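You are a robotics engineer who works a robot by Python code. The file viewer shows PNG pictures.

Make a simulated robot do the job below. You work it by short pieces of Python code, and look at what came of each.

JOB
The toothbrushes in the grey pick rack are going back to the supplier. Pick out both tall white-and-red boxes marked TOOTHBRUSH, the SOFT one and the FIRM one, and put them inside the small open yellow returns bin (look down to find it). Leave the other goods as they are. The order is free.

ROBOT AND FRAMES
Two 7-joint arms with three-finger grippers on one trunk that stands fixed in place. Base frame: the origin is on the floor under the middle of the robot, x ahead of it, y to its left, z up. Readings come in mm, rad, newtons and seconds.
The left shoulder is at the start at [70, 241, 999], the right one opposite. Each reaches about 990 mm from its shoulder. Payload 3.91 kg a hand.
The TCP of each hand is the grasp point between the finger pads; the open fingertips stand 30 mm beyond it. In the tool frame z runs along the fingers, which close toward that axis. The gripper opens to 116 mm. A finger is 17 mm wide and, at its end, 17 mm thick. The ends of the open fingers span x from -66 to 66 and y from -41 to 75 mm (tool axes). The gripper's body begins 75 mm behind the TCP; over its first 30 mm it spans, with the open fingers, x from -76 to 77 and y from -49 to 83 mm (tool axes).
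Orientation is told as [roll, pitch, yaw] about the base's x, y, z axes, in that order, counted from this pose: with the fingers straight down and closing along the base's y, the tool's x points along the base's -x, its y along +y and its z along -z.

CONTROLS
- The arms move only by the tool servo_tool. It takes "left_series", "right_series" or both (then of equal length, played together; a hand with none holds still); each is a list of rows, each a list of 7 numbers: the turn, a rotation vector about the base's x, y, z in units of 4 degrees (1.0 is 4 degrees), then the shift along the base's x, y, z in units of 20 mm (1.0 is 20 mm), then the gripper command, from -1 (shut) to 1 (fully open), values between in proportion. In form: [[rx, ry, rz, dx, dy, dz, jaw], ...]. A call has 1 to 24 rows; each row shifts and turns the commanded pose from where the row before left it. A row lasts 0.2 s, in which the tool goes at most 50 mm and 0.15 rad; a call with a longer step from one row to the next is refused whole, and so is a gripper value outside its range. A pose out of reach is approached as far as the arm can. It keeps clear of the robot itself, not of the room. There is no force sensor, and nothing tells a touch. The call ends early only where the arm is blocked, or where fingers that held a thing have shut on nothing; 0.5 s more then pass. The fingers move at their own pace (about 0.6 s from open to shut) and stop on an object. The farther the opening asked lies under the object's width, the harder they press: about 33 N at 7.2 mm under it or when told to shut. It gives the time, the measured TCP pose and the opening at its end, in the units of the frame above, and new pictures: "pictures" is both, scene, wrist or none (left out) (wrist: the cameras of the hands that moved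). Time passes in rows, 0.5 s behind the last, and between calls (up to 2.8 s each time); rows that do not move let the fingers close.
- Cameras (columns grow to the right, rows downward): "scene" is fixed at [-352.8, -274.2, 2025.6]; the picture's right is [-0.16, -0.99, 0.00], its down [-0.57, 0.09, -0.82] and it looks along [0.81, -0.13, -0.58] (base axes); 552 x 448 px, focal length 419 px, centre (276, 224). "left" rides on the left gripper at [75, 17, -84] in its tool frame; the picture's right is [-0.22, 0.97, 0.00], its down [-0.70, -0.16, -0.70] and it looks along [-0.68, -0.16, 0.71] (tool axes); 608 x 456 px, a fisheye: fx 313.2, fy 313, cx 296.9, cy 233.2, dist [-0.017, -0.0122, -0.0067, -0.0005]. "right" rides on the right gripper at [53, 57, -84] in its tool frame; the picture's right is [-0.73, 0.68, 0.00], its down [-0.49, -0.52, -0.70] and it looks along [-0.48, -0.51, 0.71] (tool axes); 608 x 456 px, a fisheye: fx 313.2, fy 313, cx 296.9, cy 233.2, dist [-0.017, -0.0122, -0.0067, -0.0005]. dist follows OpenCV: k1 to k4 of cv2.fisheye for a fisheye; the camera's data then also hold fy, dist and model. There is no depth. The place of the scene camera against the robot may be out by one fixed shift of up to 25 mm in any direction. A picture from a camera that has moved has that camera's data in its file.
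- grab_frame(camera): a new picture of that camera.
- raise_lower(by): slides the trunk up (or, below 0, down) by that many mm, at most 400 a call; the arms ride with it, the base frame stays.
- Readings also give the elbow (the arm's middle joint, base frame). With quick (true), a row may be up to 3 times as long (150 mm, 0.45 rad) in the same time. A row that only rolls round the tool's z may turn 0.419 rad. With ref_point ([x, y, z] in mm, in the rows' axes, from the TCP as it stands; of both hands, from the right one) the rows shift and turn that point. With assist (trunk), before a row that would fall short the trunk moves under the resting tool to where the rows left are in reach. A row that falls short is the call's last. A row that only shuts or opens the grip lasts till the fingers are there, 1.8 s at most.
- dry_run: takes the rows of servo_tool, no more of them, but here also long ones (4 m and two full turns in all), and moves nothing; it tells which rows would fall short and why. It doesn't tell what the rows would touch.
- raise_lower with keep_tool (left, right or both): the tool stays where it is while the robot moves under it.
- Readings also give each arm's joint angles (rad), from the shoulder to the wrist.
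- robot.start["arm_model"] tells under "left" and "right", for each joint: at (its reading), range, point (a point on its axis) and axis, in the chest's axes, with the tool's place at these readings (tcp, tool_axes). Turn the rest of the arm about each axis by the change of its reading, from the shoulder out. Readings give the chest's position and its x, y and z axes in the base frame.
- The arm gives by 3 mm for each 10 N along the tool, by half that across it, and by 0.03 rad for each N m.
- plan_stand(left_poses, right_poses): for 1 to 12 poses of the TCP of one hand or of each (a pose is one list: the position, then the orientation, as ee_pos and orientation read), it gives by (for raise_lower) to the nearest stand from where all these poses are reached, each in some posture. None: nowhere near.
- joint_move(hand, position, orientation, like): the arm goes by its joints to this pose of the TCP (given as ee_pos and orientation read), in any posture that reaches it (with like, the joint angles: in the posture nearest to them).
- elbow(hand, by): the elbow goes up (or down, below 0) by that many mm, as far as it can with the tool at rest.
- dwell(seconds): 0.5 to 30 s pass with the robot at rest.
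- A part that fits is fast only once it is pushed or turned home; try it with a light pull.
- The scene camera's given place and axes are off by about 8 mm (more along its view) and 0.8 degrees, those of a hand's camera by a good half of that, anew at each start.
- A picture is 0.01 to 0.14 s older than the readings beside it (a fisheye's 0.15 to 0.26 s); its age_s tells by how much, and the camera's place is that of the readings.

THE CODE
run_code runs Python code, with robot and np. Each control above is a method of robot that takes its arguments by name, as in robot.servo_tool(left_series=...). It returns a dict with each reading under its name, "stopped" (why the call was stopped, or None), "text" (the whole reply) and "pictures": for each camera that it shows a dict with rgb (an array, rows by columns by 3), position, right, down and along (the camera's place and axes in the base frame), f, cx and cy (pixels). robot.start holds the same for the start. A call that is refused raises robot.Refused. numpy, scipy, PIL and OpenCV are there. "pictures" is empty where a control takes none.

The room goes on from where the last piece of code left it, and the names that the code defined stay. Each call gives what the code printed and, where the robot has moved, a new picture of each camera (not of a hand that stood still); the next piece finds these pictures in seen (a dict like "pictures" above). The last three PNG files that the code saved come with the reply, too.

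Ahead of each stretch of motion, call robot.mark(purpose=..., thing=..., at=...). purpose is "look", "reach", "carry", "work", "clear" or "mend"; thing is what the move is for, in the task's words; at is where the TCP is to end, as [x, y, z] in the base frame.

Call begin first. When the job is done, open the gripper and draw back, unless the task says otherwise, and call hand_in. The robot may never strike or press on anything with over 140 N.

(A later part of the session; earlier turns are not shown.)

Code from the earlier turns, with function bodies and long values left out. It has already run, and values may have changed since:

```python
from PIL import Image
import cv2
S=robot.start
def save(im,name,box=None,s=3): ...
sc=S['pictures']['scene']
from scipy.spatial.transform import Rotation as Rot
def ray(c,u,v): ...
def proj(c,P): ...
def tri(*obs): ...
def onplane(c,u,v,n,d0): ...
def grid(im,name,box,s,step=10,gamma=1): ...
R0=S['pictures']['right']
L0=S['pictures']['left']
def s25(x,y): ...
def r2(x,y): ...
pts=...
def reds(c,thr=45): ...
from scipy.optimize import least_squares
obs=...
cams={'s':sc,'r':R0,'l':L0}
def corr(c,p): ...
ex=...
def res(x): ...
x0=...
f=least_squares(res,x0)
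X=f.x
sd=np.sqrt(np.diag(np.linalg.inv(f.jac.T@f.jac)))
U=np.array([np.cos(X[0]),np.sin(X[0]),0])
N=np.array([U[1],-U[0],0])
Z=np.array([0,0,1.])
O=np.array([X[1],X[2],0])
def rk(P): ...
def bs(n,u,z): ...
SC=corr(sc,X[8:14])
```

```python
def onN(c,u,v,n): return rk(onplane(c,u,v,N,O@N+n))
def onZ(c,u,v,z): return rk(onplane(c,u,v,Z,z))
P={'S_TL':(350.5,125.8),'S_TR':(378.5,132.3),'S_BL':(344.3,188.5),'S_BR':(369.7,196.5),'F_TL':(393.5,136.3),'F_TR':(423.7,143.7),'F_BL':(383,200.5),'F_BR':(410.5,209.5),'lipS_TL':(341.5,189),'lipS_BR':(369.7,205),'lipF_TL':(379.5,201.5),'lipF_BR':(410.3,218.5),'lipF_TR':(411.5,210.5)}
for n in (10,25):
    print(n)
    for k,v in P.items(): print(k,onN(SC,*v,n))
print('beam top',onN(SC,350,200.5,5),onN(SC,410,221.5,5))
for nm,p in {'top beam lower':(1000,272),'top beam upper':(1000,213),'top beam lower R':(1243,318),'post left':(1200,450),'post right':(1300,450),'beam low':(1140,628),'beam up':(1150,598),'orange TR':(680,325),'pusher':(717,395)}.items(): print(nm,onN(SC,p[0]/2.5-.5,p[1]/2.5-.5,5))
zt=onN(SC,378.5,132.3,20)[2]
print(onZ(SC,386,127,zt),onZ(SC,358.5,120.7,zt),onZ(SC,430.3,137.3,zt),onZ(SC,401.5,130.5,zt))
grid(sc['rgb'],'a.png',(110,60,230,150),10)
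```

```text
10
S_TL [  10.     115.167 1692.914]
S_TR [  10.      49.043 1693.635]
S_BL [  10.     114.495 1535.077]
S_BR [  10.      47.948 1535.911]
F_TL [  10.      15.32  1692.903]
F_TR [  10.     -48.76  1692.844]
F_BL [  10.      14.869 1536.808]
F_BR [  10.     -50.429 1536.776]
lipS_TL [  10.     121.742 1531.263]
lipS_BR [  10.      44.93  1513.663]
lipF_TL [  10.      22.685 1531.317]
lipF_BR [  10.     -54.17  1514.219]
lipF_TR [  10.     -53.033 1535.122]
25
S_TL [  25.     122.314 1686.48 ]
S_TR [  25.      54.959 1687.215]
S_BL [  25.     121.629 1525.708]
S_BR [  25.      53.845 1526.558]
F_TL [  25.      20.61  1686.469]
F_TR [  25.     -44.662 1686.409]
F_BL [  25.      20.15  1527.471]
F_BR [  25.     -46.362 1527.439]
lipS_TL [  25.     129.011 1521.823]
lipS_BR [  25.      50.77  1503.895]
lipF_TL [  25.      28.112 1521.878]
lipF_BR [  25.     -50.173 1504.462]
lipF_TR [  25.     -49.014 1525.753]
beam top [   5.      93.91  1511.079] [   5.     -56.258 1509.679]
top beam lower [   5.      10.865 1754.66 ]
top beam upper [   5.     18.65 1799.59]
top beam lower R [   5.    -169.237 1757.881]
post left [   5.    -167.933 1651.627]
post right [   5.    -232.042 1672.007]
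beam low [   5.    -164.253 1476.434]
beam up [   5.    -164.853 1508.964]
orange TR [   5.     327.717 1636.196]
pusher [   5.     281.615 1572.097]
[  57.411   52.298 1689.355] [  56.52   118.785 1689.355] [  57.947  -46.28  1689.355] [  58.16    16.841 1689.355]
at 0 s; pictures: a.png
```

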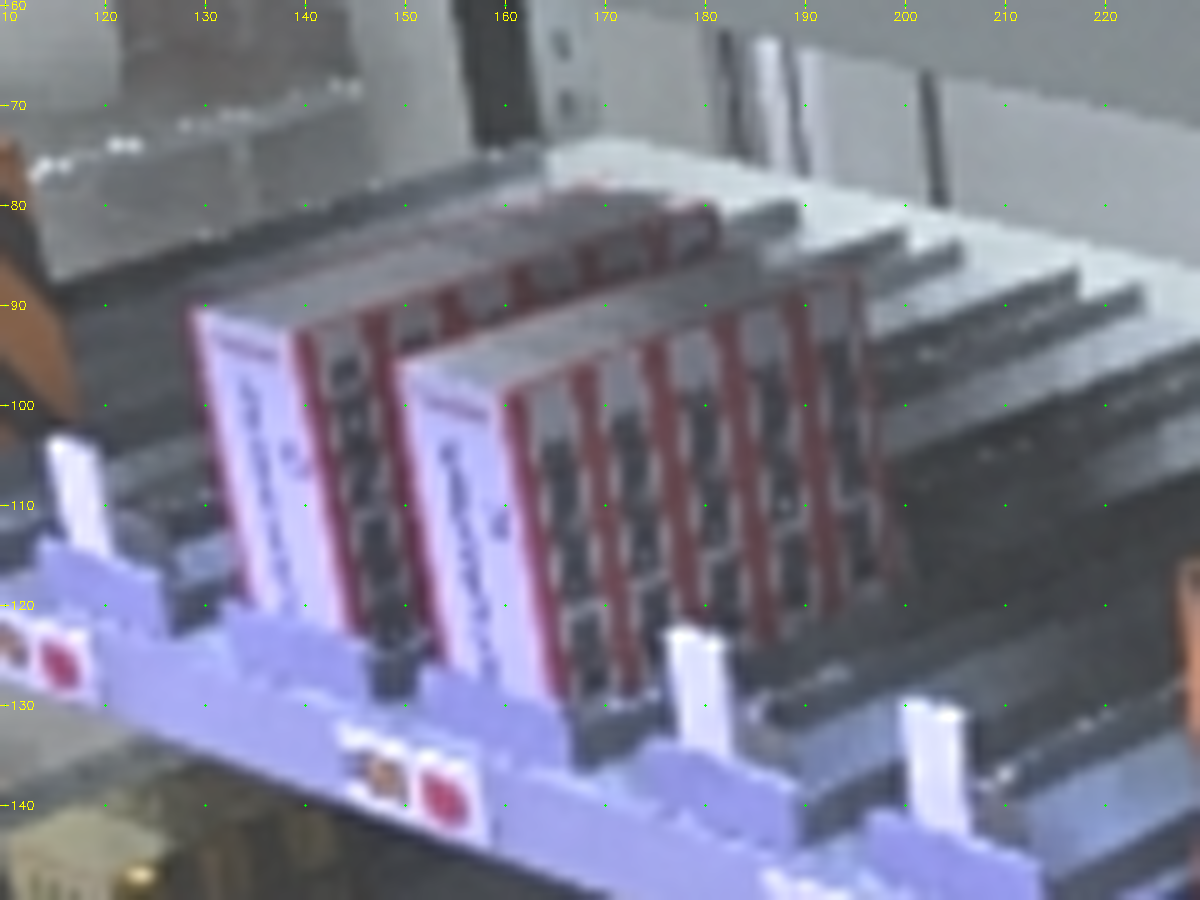

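```python
from scipy.spatial.transform import Slerp
RB=np.diag([-1.,1,-1])
def Rof(o): return Rot.from_euler('xyz',o).as_matrix()@RB
def eul(R): return Rot.from_matrix(R@RB).as_euler('xyz')
RG=np.array([-Z,U,N]).T
RD=np.array([-N,U,-Z]).T
def jaw(w): return w/58.-1
def path(p0,R0_,wps,j0,j1=None,vmax=42,wmax=.13,ramp=2.5,smooth=.0,minrows=1):
    # wps: list of (pos,R); polyline with rounded corners and eased speed
    ps=[np.array(p0,float)]+[np.array(w[0],float) for w in wps]; Rs=Rot.from_matrix([R0_]+[w[1] for w in wps])
    seg=[max(np.linalg.norm(ps[i+1]-ps[i])/vmax,(Rs[i+1]*Rs[i].inv()).magnitude()/wmax,1e-3) for i in range(len(wps))]
    s=np.r_[0,np.cumsum(seg)];L=s[-1]; n=max(minrows,int(np.ceil(L)))
    while True:
        t=np.arange(n)+.5; v=np.minimum(1,np.minimum(t,n-t)/ramp)
        if v.sum()>=L: break
        n+=1
    q=np.r_[0,np.cumsum(v)]/v.sum()*L; q[-1]=L; q=np.clip(q,0,L)
    sl=Slerp(s,Rs);PP=[];RR=[]
    for a in q:
        h=min(smooth,a,L-a); qq=np.clip(np.linspace(a-h,a+h,9),0,L)
        PP.append(np.array([np.interp(qq,s,[p[k] for p in ps]).mean() for k in range(3)]));RR.append(sl(qq).mean())
    if j1 is None: j1=j0
    rows=[[float(x) for x in np.r_[np.degrees((RR[i+1]*RR[i].inv()).as_rotvec())/4,(PP[i+1]-PP[i])/20,j0+(j1-j0)*(i+1)/n]] for i in range(n)]
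    return rows,PP,RR
last=S
def cur(): return np.array(last['right_ee_pos'],float),Rof(last['right_orientation'])
def rep(r):
    p,R=np.array(r['right_ee_pos']),Rof(r['right_orientation'])
    print('stopped',r['stopped'],'t',r['t'],'tcp',p,'rack',rk(p),'w',r['right_width']);print('axes(N,U,Z)\n',np.array([N,U,Z])@R)
    print('q',r['right_joint angles'],'elbow',rk(r['right_elbow']),'chest',r['chest position'])
pre=bs(-125,71,1618)
rows,PP,RR=path(*cur(),[(bs(-160,250,1470),Slerp([0,1],Rot.from_matrix([cur()[1],RG]))(.55).as_matrix()),(pre,RG)],1,smooth=3)
print(len(rows)); d=robot.dry_run(right_series=rows); print(d)
def big(p0,R0_,wps):
    out=[]
    for p,R in wps:
        out.append([float(x) for x in np.r_[np.degrees(Rot.from_matrix(R@R0_.T).as_rotvec())/4,(p-p0)/20,1]]);p0,R0_=p,R
    return out
W=[(pre,RG),(bs(25,71,1618),RG),(bs(25,71,1658),RG),(bs(-130,71,1658),RG),(bs(-240,402,1000),RD),(bs(-240,402,755),RD),(bs(-240,402,1000),RD),(bs(-125,-28,1618),RG),(bs(25,-28,1618),RG),(bs(25,-28,1658),RG)]
print(robot.dry_run(right_series=big(*cur(),W))['text'])
p,R=cur()
for a in (90,210,330):
    print([proj(R0,p+R@np.array([66.5*np.cos(np.radians(a)),66.5*np.sin(np.radians(a)),z])) for z in (22,0,-40)])
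```

```text
16
{'stopped': None, 'text': 'every row is in reach', 'every row is in reach': '', 'pictures': {}}
right hand would fall short: row 5, 6, 7, 8, 9 (row 5: joint 1, 6 at its end (1 is at the shoulder); short by 534.0 mm and 1.134 rad; another posture of the arm reaches the last pose; with assist the robot looks for a place from which the rows are in reach)
[array([424.386,  85.153]), array([449.291, 108.392]), array([520.885, 189.675])]
[array([331.335, 283.617]), array([334.006, 317.417]), array([338.869, 390.463])]
[array([142.143, 167.126]), array([121.11 , 199.585]), array([ 75.047, 285.618])]
at 0 s; pictures: scene
```

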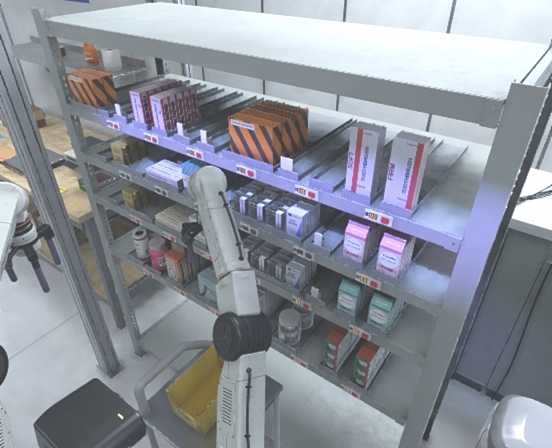

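```python
AM=S['arm_model']['right'];q0=np.array(AM['at']);RNG=np.array(AM['range']);PT=np.array(AM['point']);AX=np.array(AM['axis']);AX/=np.linalg.norm(AX,axis=1)[:,None]
CP=np.array(S['chest position']);CA=np.array(S['chest axes']).T
def rod(a,t):
    K=np.array([[0,-a[2],a[1]],[a[2],0,-a[0]],[-a[1],a[0],0]]);return np.eye(3)+np.sin(t)*K+(1-np.cos(t))*K@K
def fk(q,dz=0):
    R=CA.copy();t=CP+[0,0,dz];P=[];A=[]
    for i in range(7):
        P.append(R@PT[i]+t);A.append(R@AX[i]);Q=rod(AX[i],q[i]-q0[i]);t=t+R@(PT[i]-Q@PT[i]);R=R@Q
    return R@np.array(AM['tcp'])+t,R@np.array(AM['tool_axes']).T,np.array(P),np.array(A)
def ik(p,R,q,dz=0,it=60):
    q=np.array(q,float)
    for _ in range(it):
        a,B,P,A=fk(q,dz);e=np.r_[(p-a)/300,Rot.from_matrix(R@B.T).as_rotvec()]
        if np.linalg.norm(e)<1e-4:break
        J=np.r_[np.cross(A,a-P).T/300,A.T]
        dq=J.T@np.linalg.solve(J@J.T+1e-3*np.eye(6),e)
        bl=((q<=RNG[:,0]+1e-6)&(dq<0))|((q>=RNG[:,1]-1e-6)&(dq>0))
        if bl.any():
            J[:,bl]=0;dq=J.T@np.linalg.solve(J@J.T+1e-3*np.eye(6),e)
        dq*=min(1,.4/max(1e-9,np.abs(dq).max()));q=np.clip(q+dq,RNG[:,0],RNG[:,1])
    return q,np.linalg.norm(e)
print(fk(q0)[0],fk(q0)[2])
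rng=np.random.default_rng(0)
def sols(p,R,dz,n=60):
    out=[]
    for _ in range(n):
        q,e=ik(p,R,rng.uniform(RNG[:,0],RNG[:,1]),dz)
        if e<1e-3: out.append(q)
    return out
for nm,p,R in (('grasp',bs(25,71,1618),RG),('bin',bs(-240,402,755),RD),('over',bs(-240,402,950),RD)):
    for dz in (0,200):
        s=sols(p,R,dz,30);print(nm,dz,len(s))
        for q in sorted(s,key=lambda q:(q[5]>0,q[2])):
            if q[5]>0: print('  ',q,fk(q,dz)[2][3].round())
q=q0
for p,R in zip(PP,RR):
    q,e=ik(p,R.as_matrix(),q);print(q,round(e,4),fk(q)[2][3].round())
```

```text
[ 608.482 -241.029 1283.901] [[  69.503 -165.1    998.613]
 [  69.503 -241.     998.606]
 [ 125.488 -261.609 1092.276]
 [ 281.141 -291.93  1299.638]
 [ 378.788 -287.739 1383.839]
 [ 607.804 -241.251 1508.907]
 [ 607.979 -241.246 1453.906]]
grasp 0 13
   [ 2.719 -0.202 -1.654  0.991 -2.19   0.993  2.407] [ 219. -199. 1336.]
   [ 2.773 -0.203 -1.548  0.991 -2.289  0.938  2.451] [ 203. -198. 1343.]
   [ 2.814 -0.201 -1.467  0.991 -2.37   0.898  2.49 ] [ 191. -199. 1347.]
   [-0.861  2.566 -0.441  0.991 -0.691  1.909  2.53 ] [ 292. -431. 1228.]
   [-0.861  2.566 -0.441  0.991 -0.691  1.909  2.53 ] [ 292. -431. 1228.]
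   [2.677 0.81  1.734 0.991 0.075 1.771 2.946] [ 189. -487. 1250.]
   [ 2.318  0.631  2.566  0.991 -0.576  1.91   2.589] [ 278. -445. 1229.]
grasp 200 14
   [ 1.798 -0.059 -2.564  1.774 -1.329  1.721  1.92 ] [ 424. -237. 1309.]
   [ 1.838 -0.116 -2.508  1.774 -1.351  1.657  1.903] [ 419. -218. 1321.]
   [ 1.851 -0.134 -2.488  1.774 -1.358  1.635  1.897] [ 417. -211. 1326.]
   [ 2.933  1.308  1.192  1.774  0.149  1.818 -2.967] [ 107. -591. 1319.]
   [ 2.83   1.317  1.313  1.774  0.117  1.842 -2.999] [ 115. -591. 1313.]
   [ 1.819  1.19   2.533  1.774 -0.284  2.079  2.901] [ 213. -578. 1263.]
bin 0 18
   [-0.871  2.457 -2.454  2.029  1.599  1.204 -1.684] [ 315. -459. 1173.]
   [-1.152  2.283 -2.104  2.029  1.289  1.509 -1.722] [ 317. -503. 1091.]
   [ 2.592 -0.28  -0.029  2.029 -2.862  0.698 -2.799] [ 283. -140. 1285.]
   [ 2.472  0.392  0.387  2.029  2.059  0.869 -1.795] [ 308. -371. 1252.]
   [ 2.42   0.495  0.474  2.029  1.891  0.972 -1.733] [ 311. -404. 1229.]
   [ 2.411  0.51   0.488  2.029  1.868  0.988 -1.726] [ 311. -408. 1226.]
   [ 2.326  0.628  0.613  2.029  1.687  1.128 -1.69 ] [ 314. -443. 1192.]
   [ 1.833  0.905  1.222  2.029  1.161  1.645 -1.763] [ 316. -513. 1053.]
   [ 1.25   0.91   1.893  2.029  0.693  2.122 -2.01 ] [ 311. -514.  929.]
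   [ 0.954  0.804  2.244  2.029  0.3    2.48  -2.297] [ 306. -490.  856.]
bin 200 15
   [ 2.083 -0.019  0.111  1.862  2.695  0.276 -1.986] [ 408. -230. 1352.]
   [ 2.018  0.269  0.327  1.862  1.832  0.517 -1.443] [ 407. -329. 1326.]
   [ 1.964  0.397  0.441  1.862  1.618  0.663 -1.401] [ 401. -371. 1304.]
   [ 1.682  0.711  0.87   1.862  1.163  1.108 -1.502] [ 367. -464. 1211.]
   [ 1.262  0.852  1.4    1.862  0.816  1.486 -1.707] [ 323. -498. 1112.]
   [ 1.201  0.858  1.475  1.862  0.771  1.533 -1.738] [ 317. -500. 1099.]
   [ 1.175  0.859  1.506  1.862  0.752  1.552 -1.752] [ 314. -500. 1094.]
over 0 15
   [ 1.593  0.839  1.988  1.92   0.683  2.594 -2.296] [ 339. -496. 1018.]
   [ 1.553  0.826  2.037  1.92   0.606  2.664 -2.35 ] [ 342. -493. 1008.]
   [ 1.55   0.825  2.041  1.92   0.6    2.669 -2.354] [ 342. -493. 1008.]
   [ 1.49   0.802  2.116  1.92   0.447  2.806 -2.469] [ 347. -488.  993.]
over 200 11
   [-1.009  2.36  -2.291  2.028  1.432  1.349 -1.686] [ 318. -484. 1330.]
   [ 2.572 -0.401 -0.102  2.028 -2.66   0.76  -2.988] [ 281.  -99. 1469.]
   [ 2.536  0.167  0.23   2.028  2.476  0.692 -2.022] [ 304. -295. 1481.]
   [ 1.943  0.871  1.08   2.028  1.251  1.535 -1.726] [ 318. -506. 1279.]
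   [ 1.289  0.919  1.835  2.028  0.735  2.069 -1.976] [ 311. -516. 1137.]
   [ 0.952  0.809  2.233  2.028  0.316  2.453 -2.278] [ 304. -491. 1056.]
[2.594 0.142 0.468 0.595 1.448 2.862 1.996] 0.0001 [ 286. -279. 1298.]
[2.615 0.166 0.516 0.629 1.455 2.8   2.08 ] 0.0001 [ 279. -286. 1302.]
[2.675 0.222 0.604 0.718 1.462 2.669 2.257] 0.0 [ 258. -304. 1313.]
[2.766 0.289 0.675 0.833 1.451 2.531 2.445] 0.0 [ 225. -327. 1325.]
[2.85  0.339 0.712 0.923 1.424 2.435 2.577] 0.0 [ 196. -344. 1333.]
[2.928 0.379 0.734 0.997 1.387 2.359 2.68 ] 0.0001 [ 168. -358. 1337.]
[2.966 0.444 0.835 1.058 1.231 2.357 2.746] 0.0 [ 151. -378. 1334.]
[2.964 0.52  0.991 1.11  0.986 2.42  2.761] 0.0001 [ 146. -401. 1325.]
[2.966 0.577 1.104 1.155 0.785 2.464 2.76 ] 0.0 [ 141. -419. 1317.]
[2.967 0.626 1.199 1.193 0.606 2.492 2.75 ] 0.0 [ 136. -433. 1309.]
[2.967 0.668 1.277 1.227 0.454 2.496 2.744] 0.0 [ 133. -446. 1302.]
[2.967 0.706 1.341 1.255 0.33  2.471 2.75 ] 0.0 [ 129. -457. 1295.]
[2.967 0.743 1.394 1.277 0.236 2.416 2.772] 0.0 [ 126. -468. 1287.]
[2.967 0.777 1.436 1.293 0.166 2.336 2.81 ] 0.0 [ 124. -478. 1280.]
[2.965 0.809 1.472 1.302 0.112 2.237 2.859] 0.0 [ 122. -486. 1273.]
[2.962 0.827 1.494 1.303 0.081 2.172 2.892] 0.0 [ 121. -491. 1268.]
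[2.96  0.832 1.502 1.303 0.072 2.149 2.903] 0.0 [ 121. -493. 1267.]
at 0 s; pictures: none, as the robot has not moved
```

```python
RG=np.array([Z,-U,N]).T
RD=np.array([N,-U,-Z]).T
print(np.linalg.det(RG),np.linalg.det(RD))
def mix(A,B,t): return Slerp([0,1],Rot.from_matrix([A,B]))(t).as_matrix()
print('turn',np.degrees(Rot.from_matrix(RG@cur()[1].T).magnitude()))
for t in (0,.25,.5,.75,1): print(t,(np.array([N,U,Z])@mix(cur()[1],RG,t))[:,2])
for dz in (0,150,220,280):
    W=[(bs(-125,1,1618),RG),(bs(25,1,1618),RG),(bs(25,1,1658),RG),(bs(-130,1,1658),RG),(bs(-220,220,1350),mix(RG,RD,.45)),(bs(-240,430,1000),RD),(bs(-240,430,755),RD),(bs(-240,430,950),RD),(bs(-200,270,1300),mix(RG,RD,.45)),(bs(-125,101,1618),RG),(bs(25,101,1618),RG),(bs(25,101,1658),RG),(bs(-130,101,1658),RG),(bs(-220,270,1350),mix(RG,RD,.45)),(bs(-240,430,1000),RD),(bs(-240,430,795),RD),(bs(-240,430,1000),RD)]
    W2=[(p-[0,0,dz],R) for p,R in W]
    print(dz,robot.dry_run(right_series=big(*cur(),W2))['text'])
dz=250
p,R=cur();rows,PP,RR=path(p+[0,0,dz],R,W[:8],1)
q=q0
for p,R in list(zip(PP,RR)):
    q,e=ik(p,R.as_matrix(),q,dz);F=fk(q,dz)[2];print(rk(p).round(),q.round(2),round(e,3),rk(F[3]).round(),rk(F[5]).round())
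print(onplane(SC,110,368,Z,0))
```

```text
1.0 1.0
turn 148.618963711198
0 [-0.002  0.001 -1.   ]
0.25 [ 0.262 -0.371 -0.891]
0.5 [ 0.606 -0.514 -0.607]
0.75 [ 0.89  -0.371 -0.264]
1 [1. 0. 0.]
Traceback (most recent call last):
  File "code8", line 11, in <module>
    print(dz,robot.dry_run(right_series=big(*cur(),W2))['text'])
             ~~~~~~~~~~~~~^^^^^^^^^^^^^^^^^^^^^^^^^^^^^
Refused: row 16 goes too far
at 0 s; pictures: scene
```

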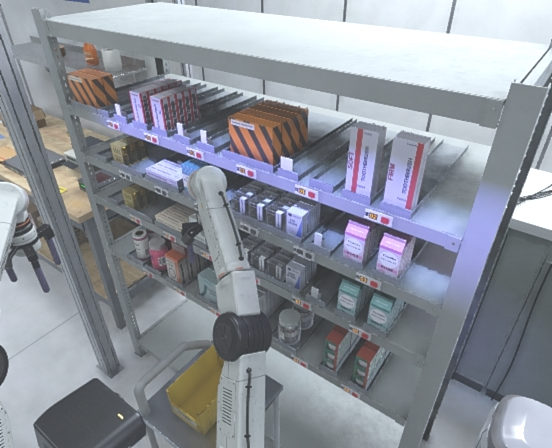

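```python
for dz in (0,150,220,280):
    W2=[(p-[0,0,dz],R) for p,R in W[:12]]
    print(dz,robot.dry_run(right_series=big(*cur(),W2))['text'])
dz=250
p,R=cur();rows,PP,RR=path(p+[0,0,dz],R,W[:8],1)
q=q0
for i,(p,R) in enumerate(zip(PP,RR)):
    q,e=ik(p,R.as_matrix(),q,dz);F=fk(q,dz)[2]
    if i%2==0:print(rk(p).round(),q.round(2),round(e,3),rk(F[3]).round(),rk(F[5]).round())
print(onplane(SC,110,368,Z,0))
```

```text
0 right hand would fall short: row 1, 2, 3, 4, 5, 6, 7, 8, 9, 10, 11, 12 (row 1: joint 6 at its end (1 is at the shoulder); short by 530.0 mm and 2.531 rad; another posture of the arm reaches the last pose; with assist the robot looks for a place from which the rows are in reach)
150 right hand would fall short: row 1, 2, 3, 4, 5, 6, 7, 8, 9, 10, 11, 12 (row 1: joint 6 at its end (1 is at the shoulder); short by 438.0 mm and 2.443 rad; another posture of the arm reaches the last pose; with assist the robot looks for a place from which the rows are in reach)
220 right hand would fall short: row 1, 2, 3, 4, 5, 6 (row 1: joint 1, 6 at its end (1 is at the shoulder); short by 274.0 mm and 1.588 rad; another posture of the arm reaches the last pose; with assist the robot looks for a place from which the rows are in reach)
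280 right hand would fall short: row 1, 2, 3, 4, 5 (row 1: joint 1, 6 at its end (1 is at the shoulder); short by 265.0 mm and 1.588 rad; another posture of the arm reaches the last pose; with assist the robot looks for a place from which the rows are in reach)
[-139.  430. 1533.] [2.59 0.14 0.47 0.59 1.45 2.86 2.  ] 0.0 [-344.  171. 1548.] [-138.  429. 1758.]
[-138.  413. 1536.] [2.65 0.05 0.16 0.62 1.64 2.86 1.8 ] 0.0 [-371.  180. 1558.] [-145.  428. 1760.]
[-137.  370. 1544.] [ 2.74 -0.01  0.03  0.75  1.61  2.81  1.56] 0.0 [-402.  171. 1576.] [-165.  421. 1762.]
[-136.  328. 1553.] [ 2.85 -0.    0.06  0.94  1.57  2.62  1.51] 0.0 [-429.  143. 1594.] [-191.  408. 1756.]
[-134.  286. 1561.] [2.97 0.09 0.21 1.14 1.36 2.51 1.48] 0.0 [-438.   93. 1607.] [-219.  387. 1743.]
[-133.  244. 1570.] [2.97 0.36 0.57 1.32 0.59 2.86 1.13] 0.038 [-381.   26. 1591.] [-240.  365. 1725.]
[-132.  201. 1578.] [2.97 0.51 0.69 1.46 0.3  2.86 0.95] 0.139 [-351.  -11. 1573.] [-248.  342. 1705.]
[-130.  159. 1587.] [ 2.97  0.73  0.86  1.65 -0.03  2.86  0.69] 0.212 [-312.  -67. 1532.] [-264.  290. 1685.]
[-129.  117. 1595.] [ 2.97  1.04  1.07  1.9  -0.37  2.86  0.31] 0.203 [-272. -134. 1455.] [-293.  199. 1660.]
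[-127.   75. 1603.] [ 2.97  1.25  1.24  2.08 -0.53  2.86 -0.06] 0.096 [-257. -171. 1391.] [-326.  126. 1636.]
[-126.   32. 1612.] [ 2.9   1.39  1.46  2.16 -0.41  2.7  -0.25] 0.0 [-252. -190. 1342.] [-349.   61. 1626.]
[-104.    1. 1618.] [ 2.83  1.53  1.6   2.15 -0.07  2.3  -0.21] 0.0 [-254. -206. 1295.] [-329.    1. 1618.]
[ -21.    1. 1618.] [ 2.74  1.55  1.55  2.    0.05  1.98 -0.04] 0.0 [-252. -205. 1285.] [-246.    1. 1618.]
[  25.    1. 1654.] [ 2.72  1.46  1.53  1.81  0.11  1.84 -0.01] 0.0 [-245. -191. 1316.] [-200.    1. 1654.]
[ -54.    1. 1658.] [ 2.81  1.45  1.56  1.95  0.02  2.11 -0.14] 0.0 [-250. -195. 1321.] [-279.    1. 1658.]
[-131.    5. 1653.] [ 2.92  1.42  1.57  2.08 -0.12  2.44 -0.31] 0.0 [-256. -197. 1336.] [-356.    5. 1656.]
[-151.   51. 1587.] [ 2.97  1.4   1.45  2.2  -0.27  2.79 -0.4 ] 0.0 [-256. -195. 1343.] [-373.   51. 1624.]
[-170.   98. 1522.] [ 2.97  1.39  1.34  2.29 -0.19  2.86 -0.24] 0.066 [-254. -191. 1345.] [-373.   92. 1586.]
[-189.  144. 1456.] [2.97 1.3  1.21 2.35 0.01 2.86 0.05] 0.074 [-254. -179. 1371.] [-379.  144. 1553.]
[-208.  191. 1391.] [2.91 1.2  1.15 2.4  0.22 2.85 0.33] 0.0 [-253. -156. 1404.] [-392.  191. 1520.]
[-222.  236. 1324.] [2.54 1.15 1.37 2.41 0.32 2.8  0.57] 0.0 [-218. -108. 1394.] [-383.  236. 1480.]
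[-226.  278. 1253.] [2.16 1.11 1.56 2.38 0.41 2.68 0.79] 0.0 [-186.  -65. 1357.] [-357.  278. 1435.]
[-230.  321. 1182.] [1.84 1.05 1.69 2.31 0.5  2.52 0.97] 0.0 [-165.  -27. 1309.] [-327.  321. 1385.]
[-234.  363. 1111.] [1.59 0.98 1.77 2.21 0.57 2.35 1.09] 0.0 [-155.    4. 1259.] [-295.  363. 1328.]
[-238.  406. 1041.] [1.38 0.9  1.83 2.06 0.65 2.19 1.14] 0.0 [-155.   33. 1208.] [-260.  406. 1264.]
[-240.  430.  965.] [1.22 0.84 1.84 1.94 0.67 2.04 1.17] 0.0 [-163.   47. 1163.] [-240.  430. 1190.]
[-240.  430.  882.] [1.08 0.81 1.81 1.89 0.61 1.89 1.21] 0.0 [-174.   45. 1125.] [-240.  430. 1107.]
[-240.  430.  800.] [0.95 0.77 1.79 1.78 0.56 1.74 1.24] 0.0 [-189.   47. 1088.] [-240.  430. 1025.]
[-240.  430.  793.] [0.94 0.77 1.79 1.77 0.56 1.73 1.24] 0.0 [-191.   48. 1085.] [-240.  430. 1018.]
[-240.  430.  876.] [1.07 0.81 1.81 1.88 0.61 1.88 1.22] 0.0 [-175.   45. 1122.] [-240.  430. 1101.]
[-240.  430.  942.] [1.18 0.83 1.83 1.93 0.65 2.   1.18] 0.0 [-166.   46. 1152.] [-240.  430. 1167.]
[1289.408  437.655    0.   ]
at 0 s; pictures: scene
```

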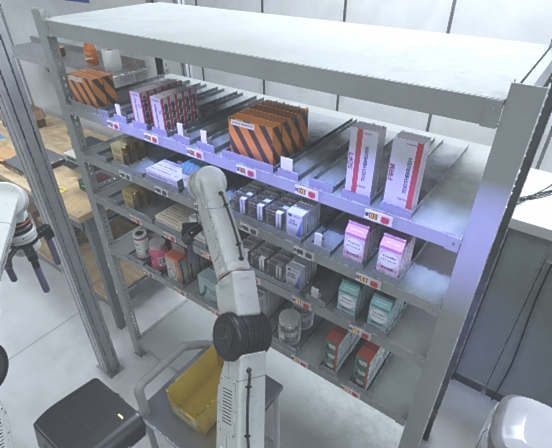

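```python
for uv in ((505,398),(485,430),(530,420),(460,385)):
    print(uv,[onZ(SC,*uv,z).round() for z in (0,600,900,1200,1400)])
print(tri((SC,525,415),(R0,3,178)))
grid(sc['rgb'],'a.png',(400,300,552,448),6)
grid(R0['rgb'],'b.png',(0,20,180,260),5)
```

```text
(505, 398) [array([ 978., -485.,    0.]), array([ 456., -421.,  600.]), array([ 195., -390.,  900.]), array([ -66., -358., 1200.]), array([-240., -337., 1400.])]
(485, 430) [array([ 732., -443.,   -0.]), array([ 282., -392.,  600.]), array([  57., -366.,  900.]), array([-168., -341., 1200.]), array([-318., -324., 1400.])]
(530, 420) [array([ 921., -615.,    0.]), array([ 415., -514.,  600.]), array([ 163., -463.,  900.]), array([ -90., -412., 1200.]), array([-258., -378., 1400.])]
(460, 385) [array([ 918., -267.,    0.]), array([ 413., -268.,  600.]), array([ 161., -268.,  900.]), array([ -91., -268., 1200.]), array([-259., -269., 1400.])]
(array([  163.115, -1003.996,   900.165]), [69.2, 69.2])
at 0 s; pictures: a.png, b.png
```

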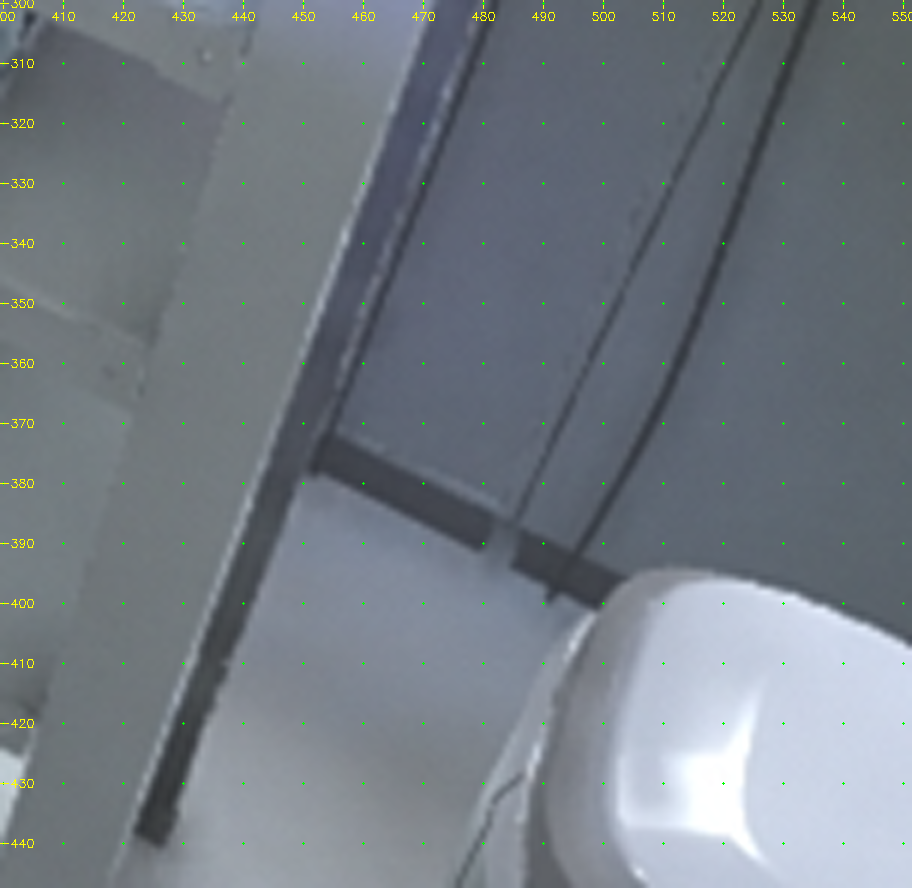

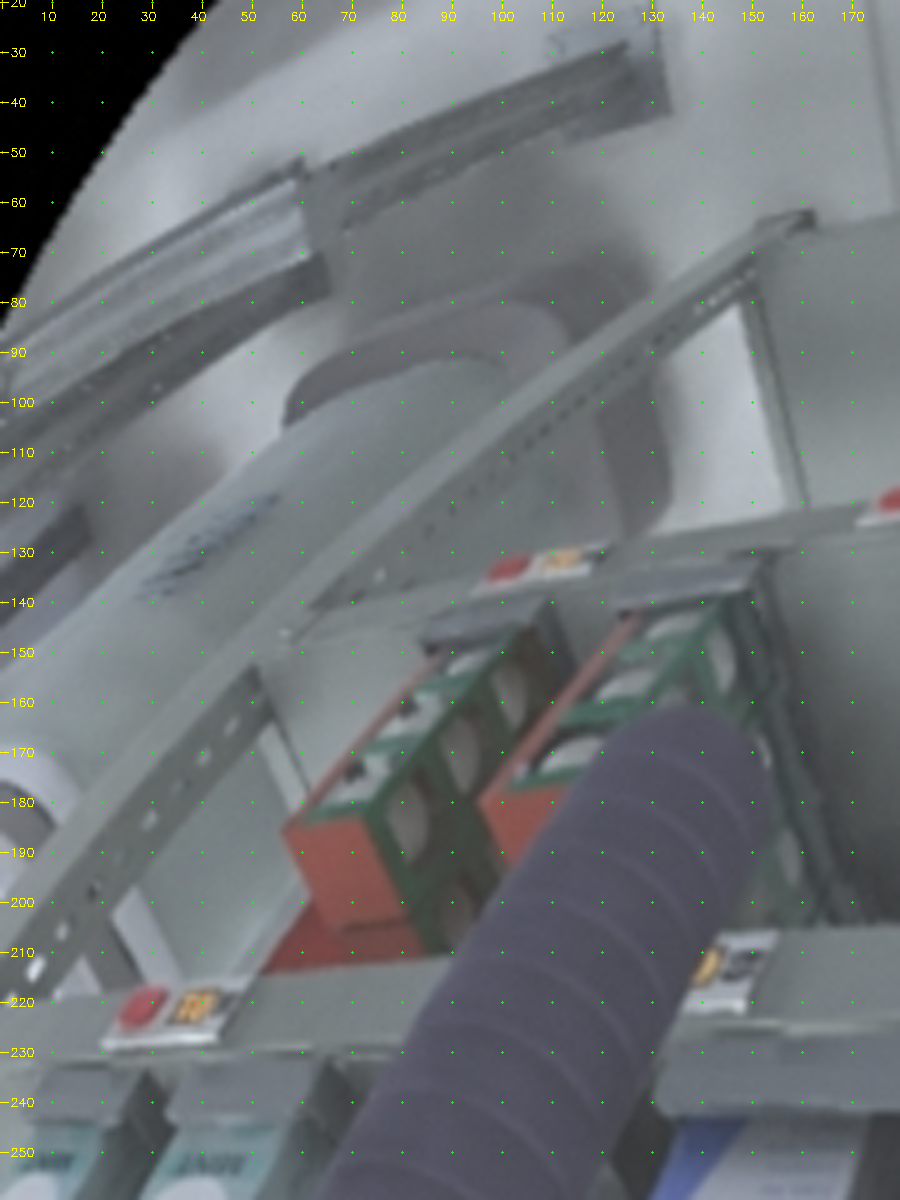

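```python
for uv in ((125,29),(132,42),(160,62)): print(onplane(R0,*uv,Z,0).round(),onZ(R0,*uv,0).round())
def qline(qa,qb,dz,n=10,show=True):
    out=[]
    for t in np.linspace(0,1,n+1):
        q=qa+(qb-qa)*t;p,R,F,_=fk(q,dz);out.append((p,R))
        if show:print(rk(p).round(),(np.array([N,U,Z])@R[:,2]).round(2),(np.array([N,U,Z])@R[:,0]).round(2),q.round(2),rk(F[3]).round(),rk(F[5]).round())
    return out
for dz in (0,180,300):
    qp,e=ik(bs(-110,1,1618),RG,[2.6,1.2,1.7,1.8,-.1,2.2,-.2],dz)
    qb,e2=ik(bs(-240,430,930),RD,[1.5,.85,1.6,1.9,.8,1.9,1.2],dz)
    print('dz',dz,e,e2);qline(q0,qp,dz,6);print();qline(qp,qb,dz,8)
```

```text
[  22. -746.    0.] [-200. -346.    0.]
[  94. -783.    0.] [-123. -321.    0.]
[ 278. -791.    0.] [  12. -197.    0.]
dz 0 9.207565676540634e-05 6.376883694333391e-06
[-143.  426. 1284.] [ 0.  0. -1.] [-0.71 -0.71 -0.  ] [2.6  0.19 0.58 0.64 1.36 2.86 2.05] [-339.  158. 1300.] [-143.  425. 1509.]
[-112.  386. 1303.] [ 0.17 -0.02 -0.98] [-0.27 -0.96 -0.03] [2.64 0.31 0.78 0.75 1.11 2.75 1.63] [-325.  117. 1304.] [-151.  389. 1525.]
[ -85.  346. 1342.] [ 0.38  0.01 -0.92] [ 0.21 -0.97  0.08] [2.68 0.43 0.98 0.85 0.87 2.64 1.21] [-313.   74. 1303.] [-172.  344. 1549.]
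[ -66.  299. 1400.] [ 0.61  0.07 -0.79] [ 0.53 -0.78  0.33] [2.72 0.55 1.18 0.96 0.62 2.53 0.79] [-303.   30. 1297.] [-203.  283. 1578.]
[ -60.  233. 1475.] [ 0.81  0.12 -0.58] [ 0.55 -0.51  0.66] [2.76 0.67 1.38 1.07 0.38 2.42 0.37] [-295.  -14. 1285.] [-242.  205. 1605.]
[ -73.  136. 1555.] [ 0.95  0.12 -0.29] [ 0.31 -0.24  0.92] [ 2.8   0.78  1.58  1.17  0.13  2.31 -0.05] [-289.  -58. 1267.] [-287.  110. 1621.]
[-110.    1. 1618.] [ 1.  0. -0.] [0. 0. 1.] [ 2.84  0.9   1.78  1.28 -0.12  2.21 -0.47] [-284.  -99. 1243.] [-335.    1. 1618.]

[-110.    1. 1618.] [ 1.  0. -0.] [0. 0. 1.] [ 2.84  0.9   1.78  1.28 -0.12  2.21 -0.47] [-284.  -99. 1243.] [-335.    1. 1618.]
[ -81.  111. 1569.] [ 0.99  0.13 -0.1 ] [ 0.1  -0.01  0.99] [ 2.71  0.89  1.77  1.35  0.02  2.21 -0.28] [-263.  -74. 1235.] [-303.   82. 1591.]
[ -63.  211. 1499.] [ 0.94  0.24 -0.24] [ 0.25 -0.    0.97] [ 2.58  0.88  1.76  1.43  0.16  2.21 -0.08] [-242.  -50. 1222.] [-275.  157. 1552.]
[ -58.  297. 1411.] [ 0.86  0.31 -0.4 ] [0.42 0.02 0.91] [2.45 0.87 1.75 1.5  0.3  2.22 0.11] [-223.  -26. 1204.] [-251.  226. 1502.]
[ -67.  365. 1313.] [ 0.74  0.35 -0.57] [0.6  0.05 0.8 ] [2.32 0.86 1.73 1.57 0.44 2.22 0.3 ] [-205.   -5. 1183.] [-234.  287. 1442.]
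[ -91.  412. 1209.] [ 0.59  0.33 -0.74] [0.76 0.08 0.64] [2.19 0.85 1.72 1.65 0.58 2.23 0.49] [-190.   15. 1158.] [-224.  339. 1375.]
[-130.  438. 1106.] [ 0.41  0.26 -0.88] [0.89 0.09 0.44] [2.06 0.84 1.71 1.72 0.72 2.23 0.68] [-177.   32. 1129.] [-221.  380. 1303.]
[-180.  444. 1011.] [ 0.21  0.15 -0.97] [0.97 0.06 0.22] [1.93 0.83 1.7  1.8  0.86 2.24 0.87] [-166.   47. 1097.] [-227.  410. 1229.]
[-240.  430.  930.] [ 0.  0. -1.] [1. 0. 0.] [1.79 0.82 1.69 1.87 1.   2.24 1.07] [-159.   58. 1063.] [-240.  430. 1155.]
dz 180 1.5039640411440918e-06 2.9306431989193366e-05
[-143.  426. 1464.] [ 0.  0. -1.] [-0.71 -0.71 -0.  ] [2.6  0.19 0.58 0.64 1.36 2.86 2.05] [-339.  158. 1480.] [-143.  425. 1689.]
[-104.  371. 1442.] [ 0.08 -0.07 -0.99] [-0.28 -0.96  0.04] [2.63 0.38 0.78 0.86 1.11 2.77 1.66] [-305.   99. 1474.] [-123.  386. 1666.]
[ -76.  324. 1441.] [ 0.25 -0.07 -0.96] [ 0.21 -0.97  0.13] [2.65 0.58 0.97 1.08 0.87 2.69 1.26] [-279.   37. 1457.] [-133.  339. 1658.]
[ -56.  276. 1465.] [ 0.48  0.   -0.87] [ 0.58 -0.75  0.32] [2.68 0.77 1.16 1.3  0.62 2.61 0.86] [-259.  -24. 1429.] [-165.  275. 1662.]
[ -48.  214. 1513.] [ 0.73  0.1  -0.68] [ 0.64 -0.45  0.62] [2.71 0.97 1.35 1.51 0.38 2.52 0.47] [-247.  -83. 1390.] [-212.  193. 1666.]
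[ -62.  124. 1571.] [ 0.92  0.12 -0.37] [ 0.39 -0.21  0.9 ] [2.73 1.16 1.55 1.73 0.13 2.44 0.07] [-243. -136. 1341.] [-270.   97. 1654.]
[-110.    1. 1618.] [1. 0. 0.] [-0.  0.  1.] [ 2.76  1.36  1.74  1.95 -0.12  2.36 -0.32] [-248. -181. 1283.] [-335.    1. 1618.]

[-110.    1. 1618.] [1. 0. 0.] [-0.  0.  1.] [ 2.76  1.36  1.74  1.95 -0.12  2.36 -0.32] [-248. -181. 1283.] [-335.    1. 1618.]
[ -77.  100. 1575.] [ 0.99  0.1  -0.12] [0.11 0.03 0.99] [ 2.6   1.29  1.73  1.95  0.01  2.3  -0.13] [-233. -156. 1294.] [-299.   77. 1602.]
[ -53.  192. 1510.] [ 0.95  0.18 -0.26] [0.26 0.06 0.96] [2.44 1.23 1.71 1.95 0.13 2.25 0.07] [-217. -127. 1298.] [-266.  151. 1570.]
[ -43.  273. 1427.] [ 0.87  0.24 -0.43] [0.42 0.09 0.9 ] [2.27 1.17 1.7  1.95 0.26 2.2  0.27] [-200.  -96. 1294.] [-239.  219. 1523.]
[ -49.  339. 1330.] [ 0.76  0.26 -0.6 ] [0.59 0.12 0.8 ] [2.11 1.11 1.69 1.95 0.38 2.14 0.46] [-184.  -63. 1282.] [-220.  281. 1464.]
[ -71.  389. 1225.] [ 0.61  0.24 -0.75] [0.75 0.13 0.65] [1.95 1.05 1.67 1.95 0.51 2.09 0.66] [-170.  -31. 1261.] [-209.  334. 1395.]
[-112.  420. 1119.] [ 0.43  0.19 -0.88] [0.88 0.13 0.45] [1.79 0.98 1.66 1.95 0.63 2.03 0.86] [-159.   -1. 1232.] [-208.  377. 1318.]
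[-169.  434. 1019.] [ 0.22  0.11 -0.97] [0.97 0.08 0.23] [1.63 0.92 1.65 1.95 0.75 1.98 1.06] [-154.   26. 1195.] [-218.  409. 1237.]
[-240.  430.  930.] [-0. -0. -1.] [ 1. -0. -0.] [1.47 0.86 1.64 1.95 0.88 1.93 1.25] [-154.   48. 1153.] [-240.  430. 1155.]
dz 300 8.020955608287052e-05 1.4643429448790936e-06
[-143.  426. 1584.] [ 0.  0. -1.] [-0.71 -0.71 -0.  ] [2.6  0.19 0.58 0.64 1.36 2.86 2.05] [-339.  158. 1600.] [-143.  425. 1809.]
[ -94.  362. 1536.] [ 0.04 -0.09 -1.  ] [-0.29 -0.95  0.08] [2.61 0.43 0.78 0.92 1.13 2.76 1.68] [-292.   88. 1585.] [-103.  382. 1760.]
[ -64.  308. 1511.] [ 0.19 -0.1  -0.98] [ 0.22 -0.96  0.14] [2.62 0.67 0.97 1.19 0.89 2.66 1.32] [-257.   15. 1555.] [-106.  330. 1730.]
[ -44.  258. 1512.] [ 0.42 -0.01 -0.91] [ 0.61 -0.74  0.29] [2.63 0.92 1.16 1.47 0.65 2.57 0.95] [-235.  -56. 1509.] [-138.  261. 1717.]
[ -37.  197. 1541.] [ 0.68  0.11 -0.72] [ 0.68 -0.44  0.58] [2.64 1.16 1.35 1.74 0.42 2.47 0.58] [-229. -122. 1450.] [-191.  173. 1703.]
[ -54.  111. 1583.] [ 0.91  0.14 -0.4 ] [ 0.42 -0.22  0.88] [2.65 1.41 1.55 2.02 0.18 2.38 0.21] [-238. -178. 1380.] [-258.   80. 1673.]
[-110.    1. 1618.] [1. 0. 0.] [-0. -0.  1.] [ 2.66  1.65  1.74  2.29 -0.05  2.28 -0.16] [-264. -221. 1303.] [-335.    1. 1618.]

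[-110.    1. 1618.] [1. 0. 0.] [-0. -0.  1.] [ 2.66  1.65  1.74  2.29 -0.05  2.28 -0.16] [-264. -221. 1303.] [-335.    1. 1618.]
[ -73.   89. 1586.] [ 0.99  0.1  -0.13] [0.12 0.04 0.99] [2.48 1.55 1.72 2.24 0.05 2.21 0.03] [-248. -202. 1334.] [-295.   67. 1614.]
[ -45.  175. 1530.] [ 0.95  0.17 -0.28] [0.27 0.08 0.96] [2.31 1.45 1.7  2.19 0.16 2.14 0.22] [-228. -173. 1354.] [-258.  136. 1592.]
[ -30.  254. 1453.] [ 0.87  0.22 -0.44] [0.43 0.11 0.9 ] [2.14 1.34 1.68 2.14 0.26 2.07 0.4 ] [-207. -138. 1363.] [-226.  204. 1552.]
[ -32.  322. 1358.] [ 0.75  0.24 -0.61] [0.6  0.14 0.79] [1.96 1.24 1.66 2.09 0.36 2.   0.59] [-186.  -98. 1359.] [-202.  269. 1495.]
[ -53.  376. 1251.] [ 0.6   0.22 -0.77] [0.75 0.15 0.64] [1.79 1.14 1.64 2.04 0.47 1.93 0.77] [-169.  -56. 1341.] [-189.  326. 1423.]
[ -95.  412. 1139.] [ 0.42  0.17 -0.89] [0.88 0.14 0.45] [1.61 1.04 1.62 1.99 0.57 1.86 0.96] [-158.  -16. 1310.] [-190.  373. 1339.]
[-158.  430. 1030.] [ 0.22  0.1  -0.97] [0.97 0.09 0.23] [1.44 0.93 1.6  1.93 0.68 1.79 1.14] [-155.   21. 1268.] [-207.  408. 1248.]
[-240.  430.  930.] [ 0. -0. -1.] [1. 0. 0.] [1.27 0.83 1.58 1.88 0.78 1.72 1.33] [-162.   52. 1217.] [-240.  430. 1155.]
at 0 s; pictures: none, as the robot has not moved
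```

```python
M=np.array([N,U,Z])
HP=np.array([[x,y,z] for x in (-77,77) for y in (-49,83) for z in (-105,-75)]+[[0,75,30],[66,-41,30],[-66,-41,30],[85,90,-84],[85,90,-130]])
BP=np.array([[x,y,z] for x in (-110,75) for y in (-19,47) for z in (-5,38)])
def maxn(p,R,box=False):
    Q=np.r_[HP,BP] if box else HP
    return max(rk(p+R@h)[0] for h in Q)
def route(dz):
    qp,e=ik(bs(-110,1,1618),RG,[2.6,1.2,1.7,1.8,-.1,2.2,-.2],0)
    a=qline(q0,qp,0,6,False)[1:]
    A=[]
    for i,(p,R) in enumerate(a):
        r=rk(p); r[0]=min(r[0],r[0]-(maxn(p,R)+55)); t=(i+1)/6; r[2]+=dz*(1618-r[2])/(1618-1283)
        A.append((bs(*r),R))
    return A
for dz in (0,100,180):
    A=route(dz)
    if dz==0:
        print('start maxn',maxn(*cur()))
        for p,R in A: print(rk(p).round(),maxn(p,R))
    B=[(bs(25,1,1618),RG),(bs(25,1,1658),RG),(bs(-90,1,1658),RG),(bs(-130,180,1500),mix(RG,RD,.12)),(bs(-160,330,1280),mix(RG,RD,.38)),(bs(-200,410,1080),mix(RG,RD,.7)),(bs(-240,430,930),RD),(bs(-240,430,755),RD),(bs(-240,430,910),RD),(bs(-200,410,1080),mix(RG,RD,.7)),(bs(-160,330,1280),mix(RG,RD,.38)),(bs(-130,200,1500),mix(RG,RD,.12)),(bs(-100,101,1618),RG),(bs(25,101,1618),RG),(bs(25,101,1658),RG)]
    print(dz,robot.dry_run(right_series=big(*cur(),[(p-[0,0,dz],R) for p,R in A+B]))['text'])
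print([round(maxn(p,R,True)) for p,R in B])
```

```text
start maxn -49.615898081534915
[-117.  386. 1303.] -55.000000000000014
[-117.  346. 1342.] -54.999999999999986
[-132.  299. 1400.] -55.000000000000014
[-124.  233. 1475.] -54.99999999999997
[-103.  136. 1555.] -54.99999999999996
[-110.    1. 1618.] -79.9994991693784
0 every row is in reach
100 every row is in reach
180 every row is in reach
[63, 63, -52, -79, -86, -116, -155, -155, -155, -116, -86, -79, -62, 63, 63]
at 0 s; pictures: scene
```

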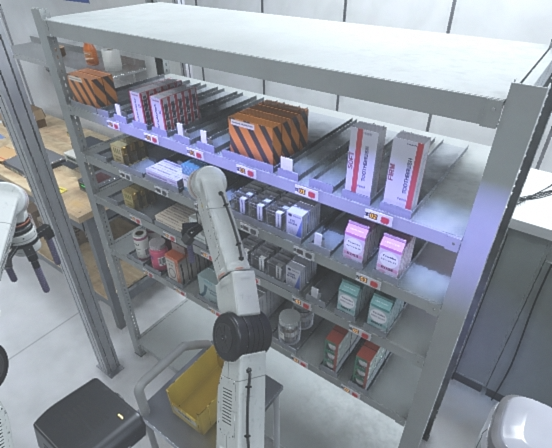

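```python
A=route(0)
A=[(bs(n,u,z),R) for (p,R),(n,u,z) in zip(A,[(-137,390,1308),(-135,345,1348),(-133,290,1405),(-127,222,1477),(-117,128,1553),(-110,1,1618)])]
rows,PP,RR=path(*cur(),A,1,vmax=46,wmax=.146,ramp=2,smooth=2)
print(len(rows),max(maxn(p,R.as_matrix()) for p,R in zip(PP,RR)))
def go(rows,pic='both',check=True):
    global last
    if check:
        d=robot.dry_run(right_series=rows)['text']
        if 'every row is in reach' not in d: print('NOT MOVED',d); return None
    last=robot.servo_tool(right_series=rows,pictures=pic) if pic else robot.servo_tool(right_series=rows)
    rep(last); return last
if len(rows)<=24:
    robot.mark(purpose='reach',thing='FIRM toothbrush box',at=[float(x) for x in bs(22,1,1618)])
    r1=go(rows)
```

```text
23 -49.61589808153487
stopped None t 5.9 tcp [ 329.8 -563.4 1619.4] rack [-112.209    0.708 1619.4  ] w 116.0
axes(N,U,Z)
 [[ 0.003 -0.     1.   ]
 [-0.004 -1.    -0.   ]
 [ 1.    -0.004 -0.003]]
q [2.899, 0.904, 1.712, 1.276, -0.068, 2.196, -0.44] elbow [-292.58  -104.741 1246.2  ] chest [2.2, -1.6, 998.3]
at 6 s; pictures: scene, right
```

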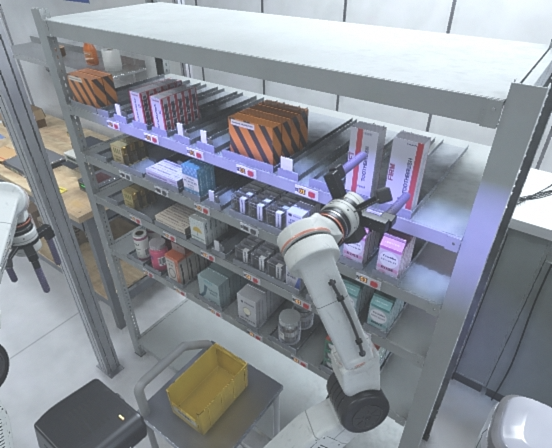

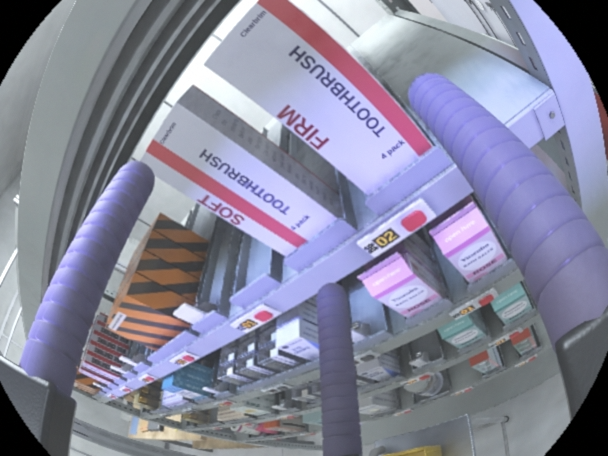

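```python
R1=seen['right'];S1=seen['scene']
grid(R1['rgb'],'a.png',(130,0,340,200),6)
grid(R1['rgb'],'b.png',(240,110,470,335),5)
grid(S1['rgb'],'c.png',(150,330,270,448),9)
print([tuple(float(x) for x in r) for r in reds(R1,35)])
print({k:v for k,v in S1.items() if k!='rgb'})
```

```text
[(307.7, 30.7, 1959.0), (362.0, 67.0, 5.0), (602.6, 115.6, 189.0), (281.0, 115.0, 7.0), (181.7, 166.0, 1061.0), (142.5, 272.5, 4.0), (133.0, 277.0, 7.0), (182.7, 277.0, 7.0), (485.6, 299.9, 96.0), (174.0, 301.0, 44.0), (139.0, 304.0, 5.0), (145.5, 305.0, 6.0), (158.5, 318.4, 244.0), (151.5, 306.5, 4.0), (109.0, 320.2, 8.0), (153.7, 329.6, 234.0), (519.3, 335.8, 160.0), (143.5, 338.2, 186.0), (106.9, 337.6, 43.0), (104.1, 347.7, 70.0), (100.7, 357.6, 72.0), (478.3, 357.9, 123.0), (423.6, 377.2, 20.0), (90.8, 379.4, 10.0), (146.7, 379.2, 10.0), (227.0, 403.0, 9.0), (266.7, 426.6, 162.0)]
{'position': array([-352.8, -274.2, 2025.6]), 'right': array([-0.16 , -0.987,  0.   ]), 'down': array([-0.568,  0.092, -0.818]), 'along': array([ 0.807, -0.131, -0.576]), 'f': 418.7, 'cx': 276.0, 'cy': 224.0, 'age_s': 0.086}
at 6 s; pictures: a.png, b.png, c.png
```

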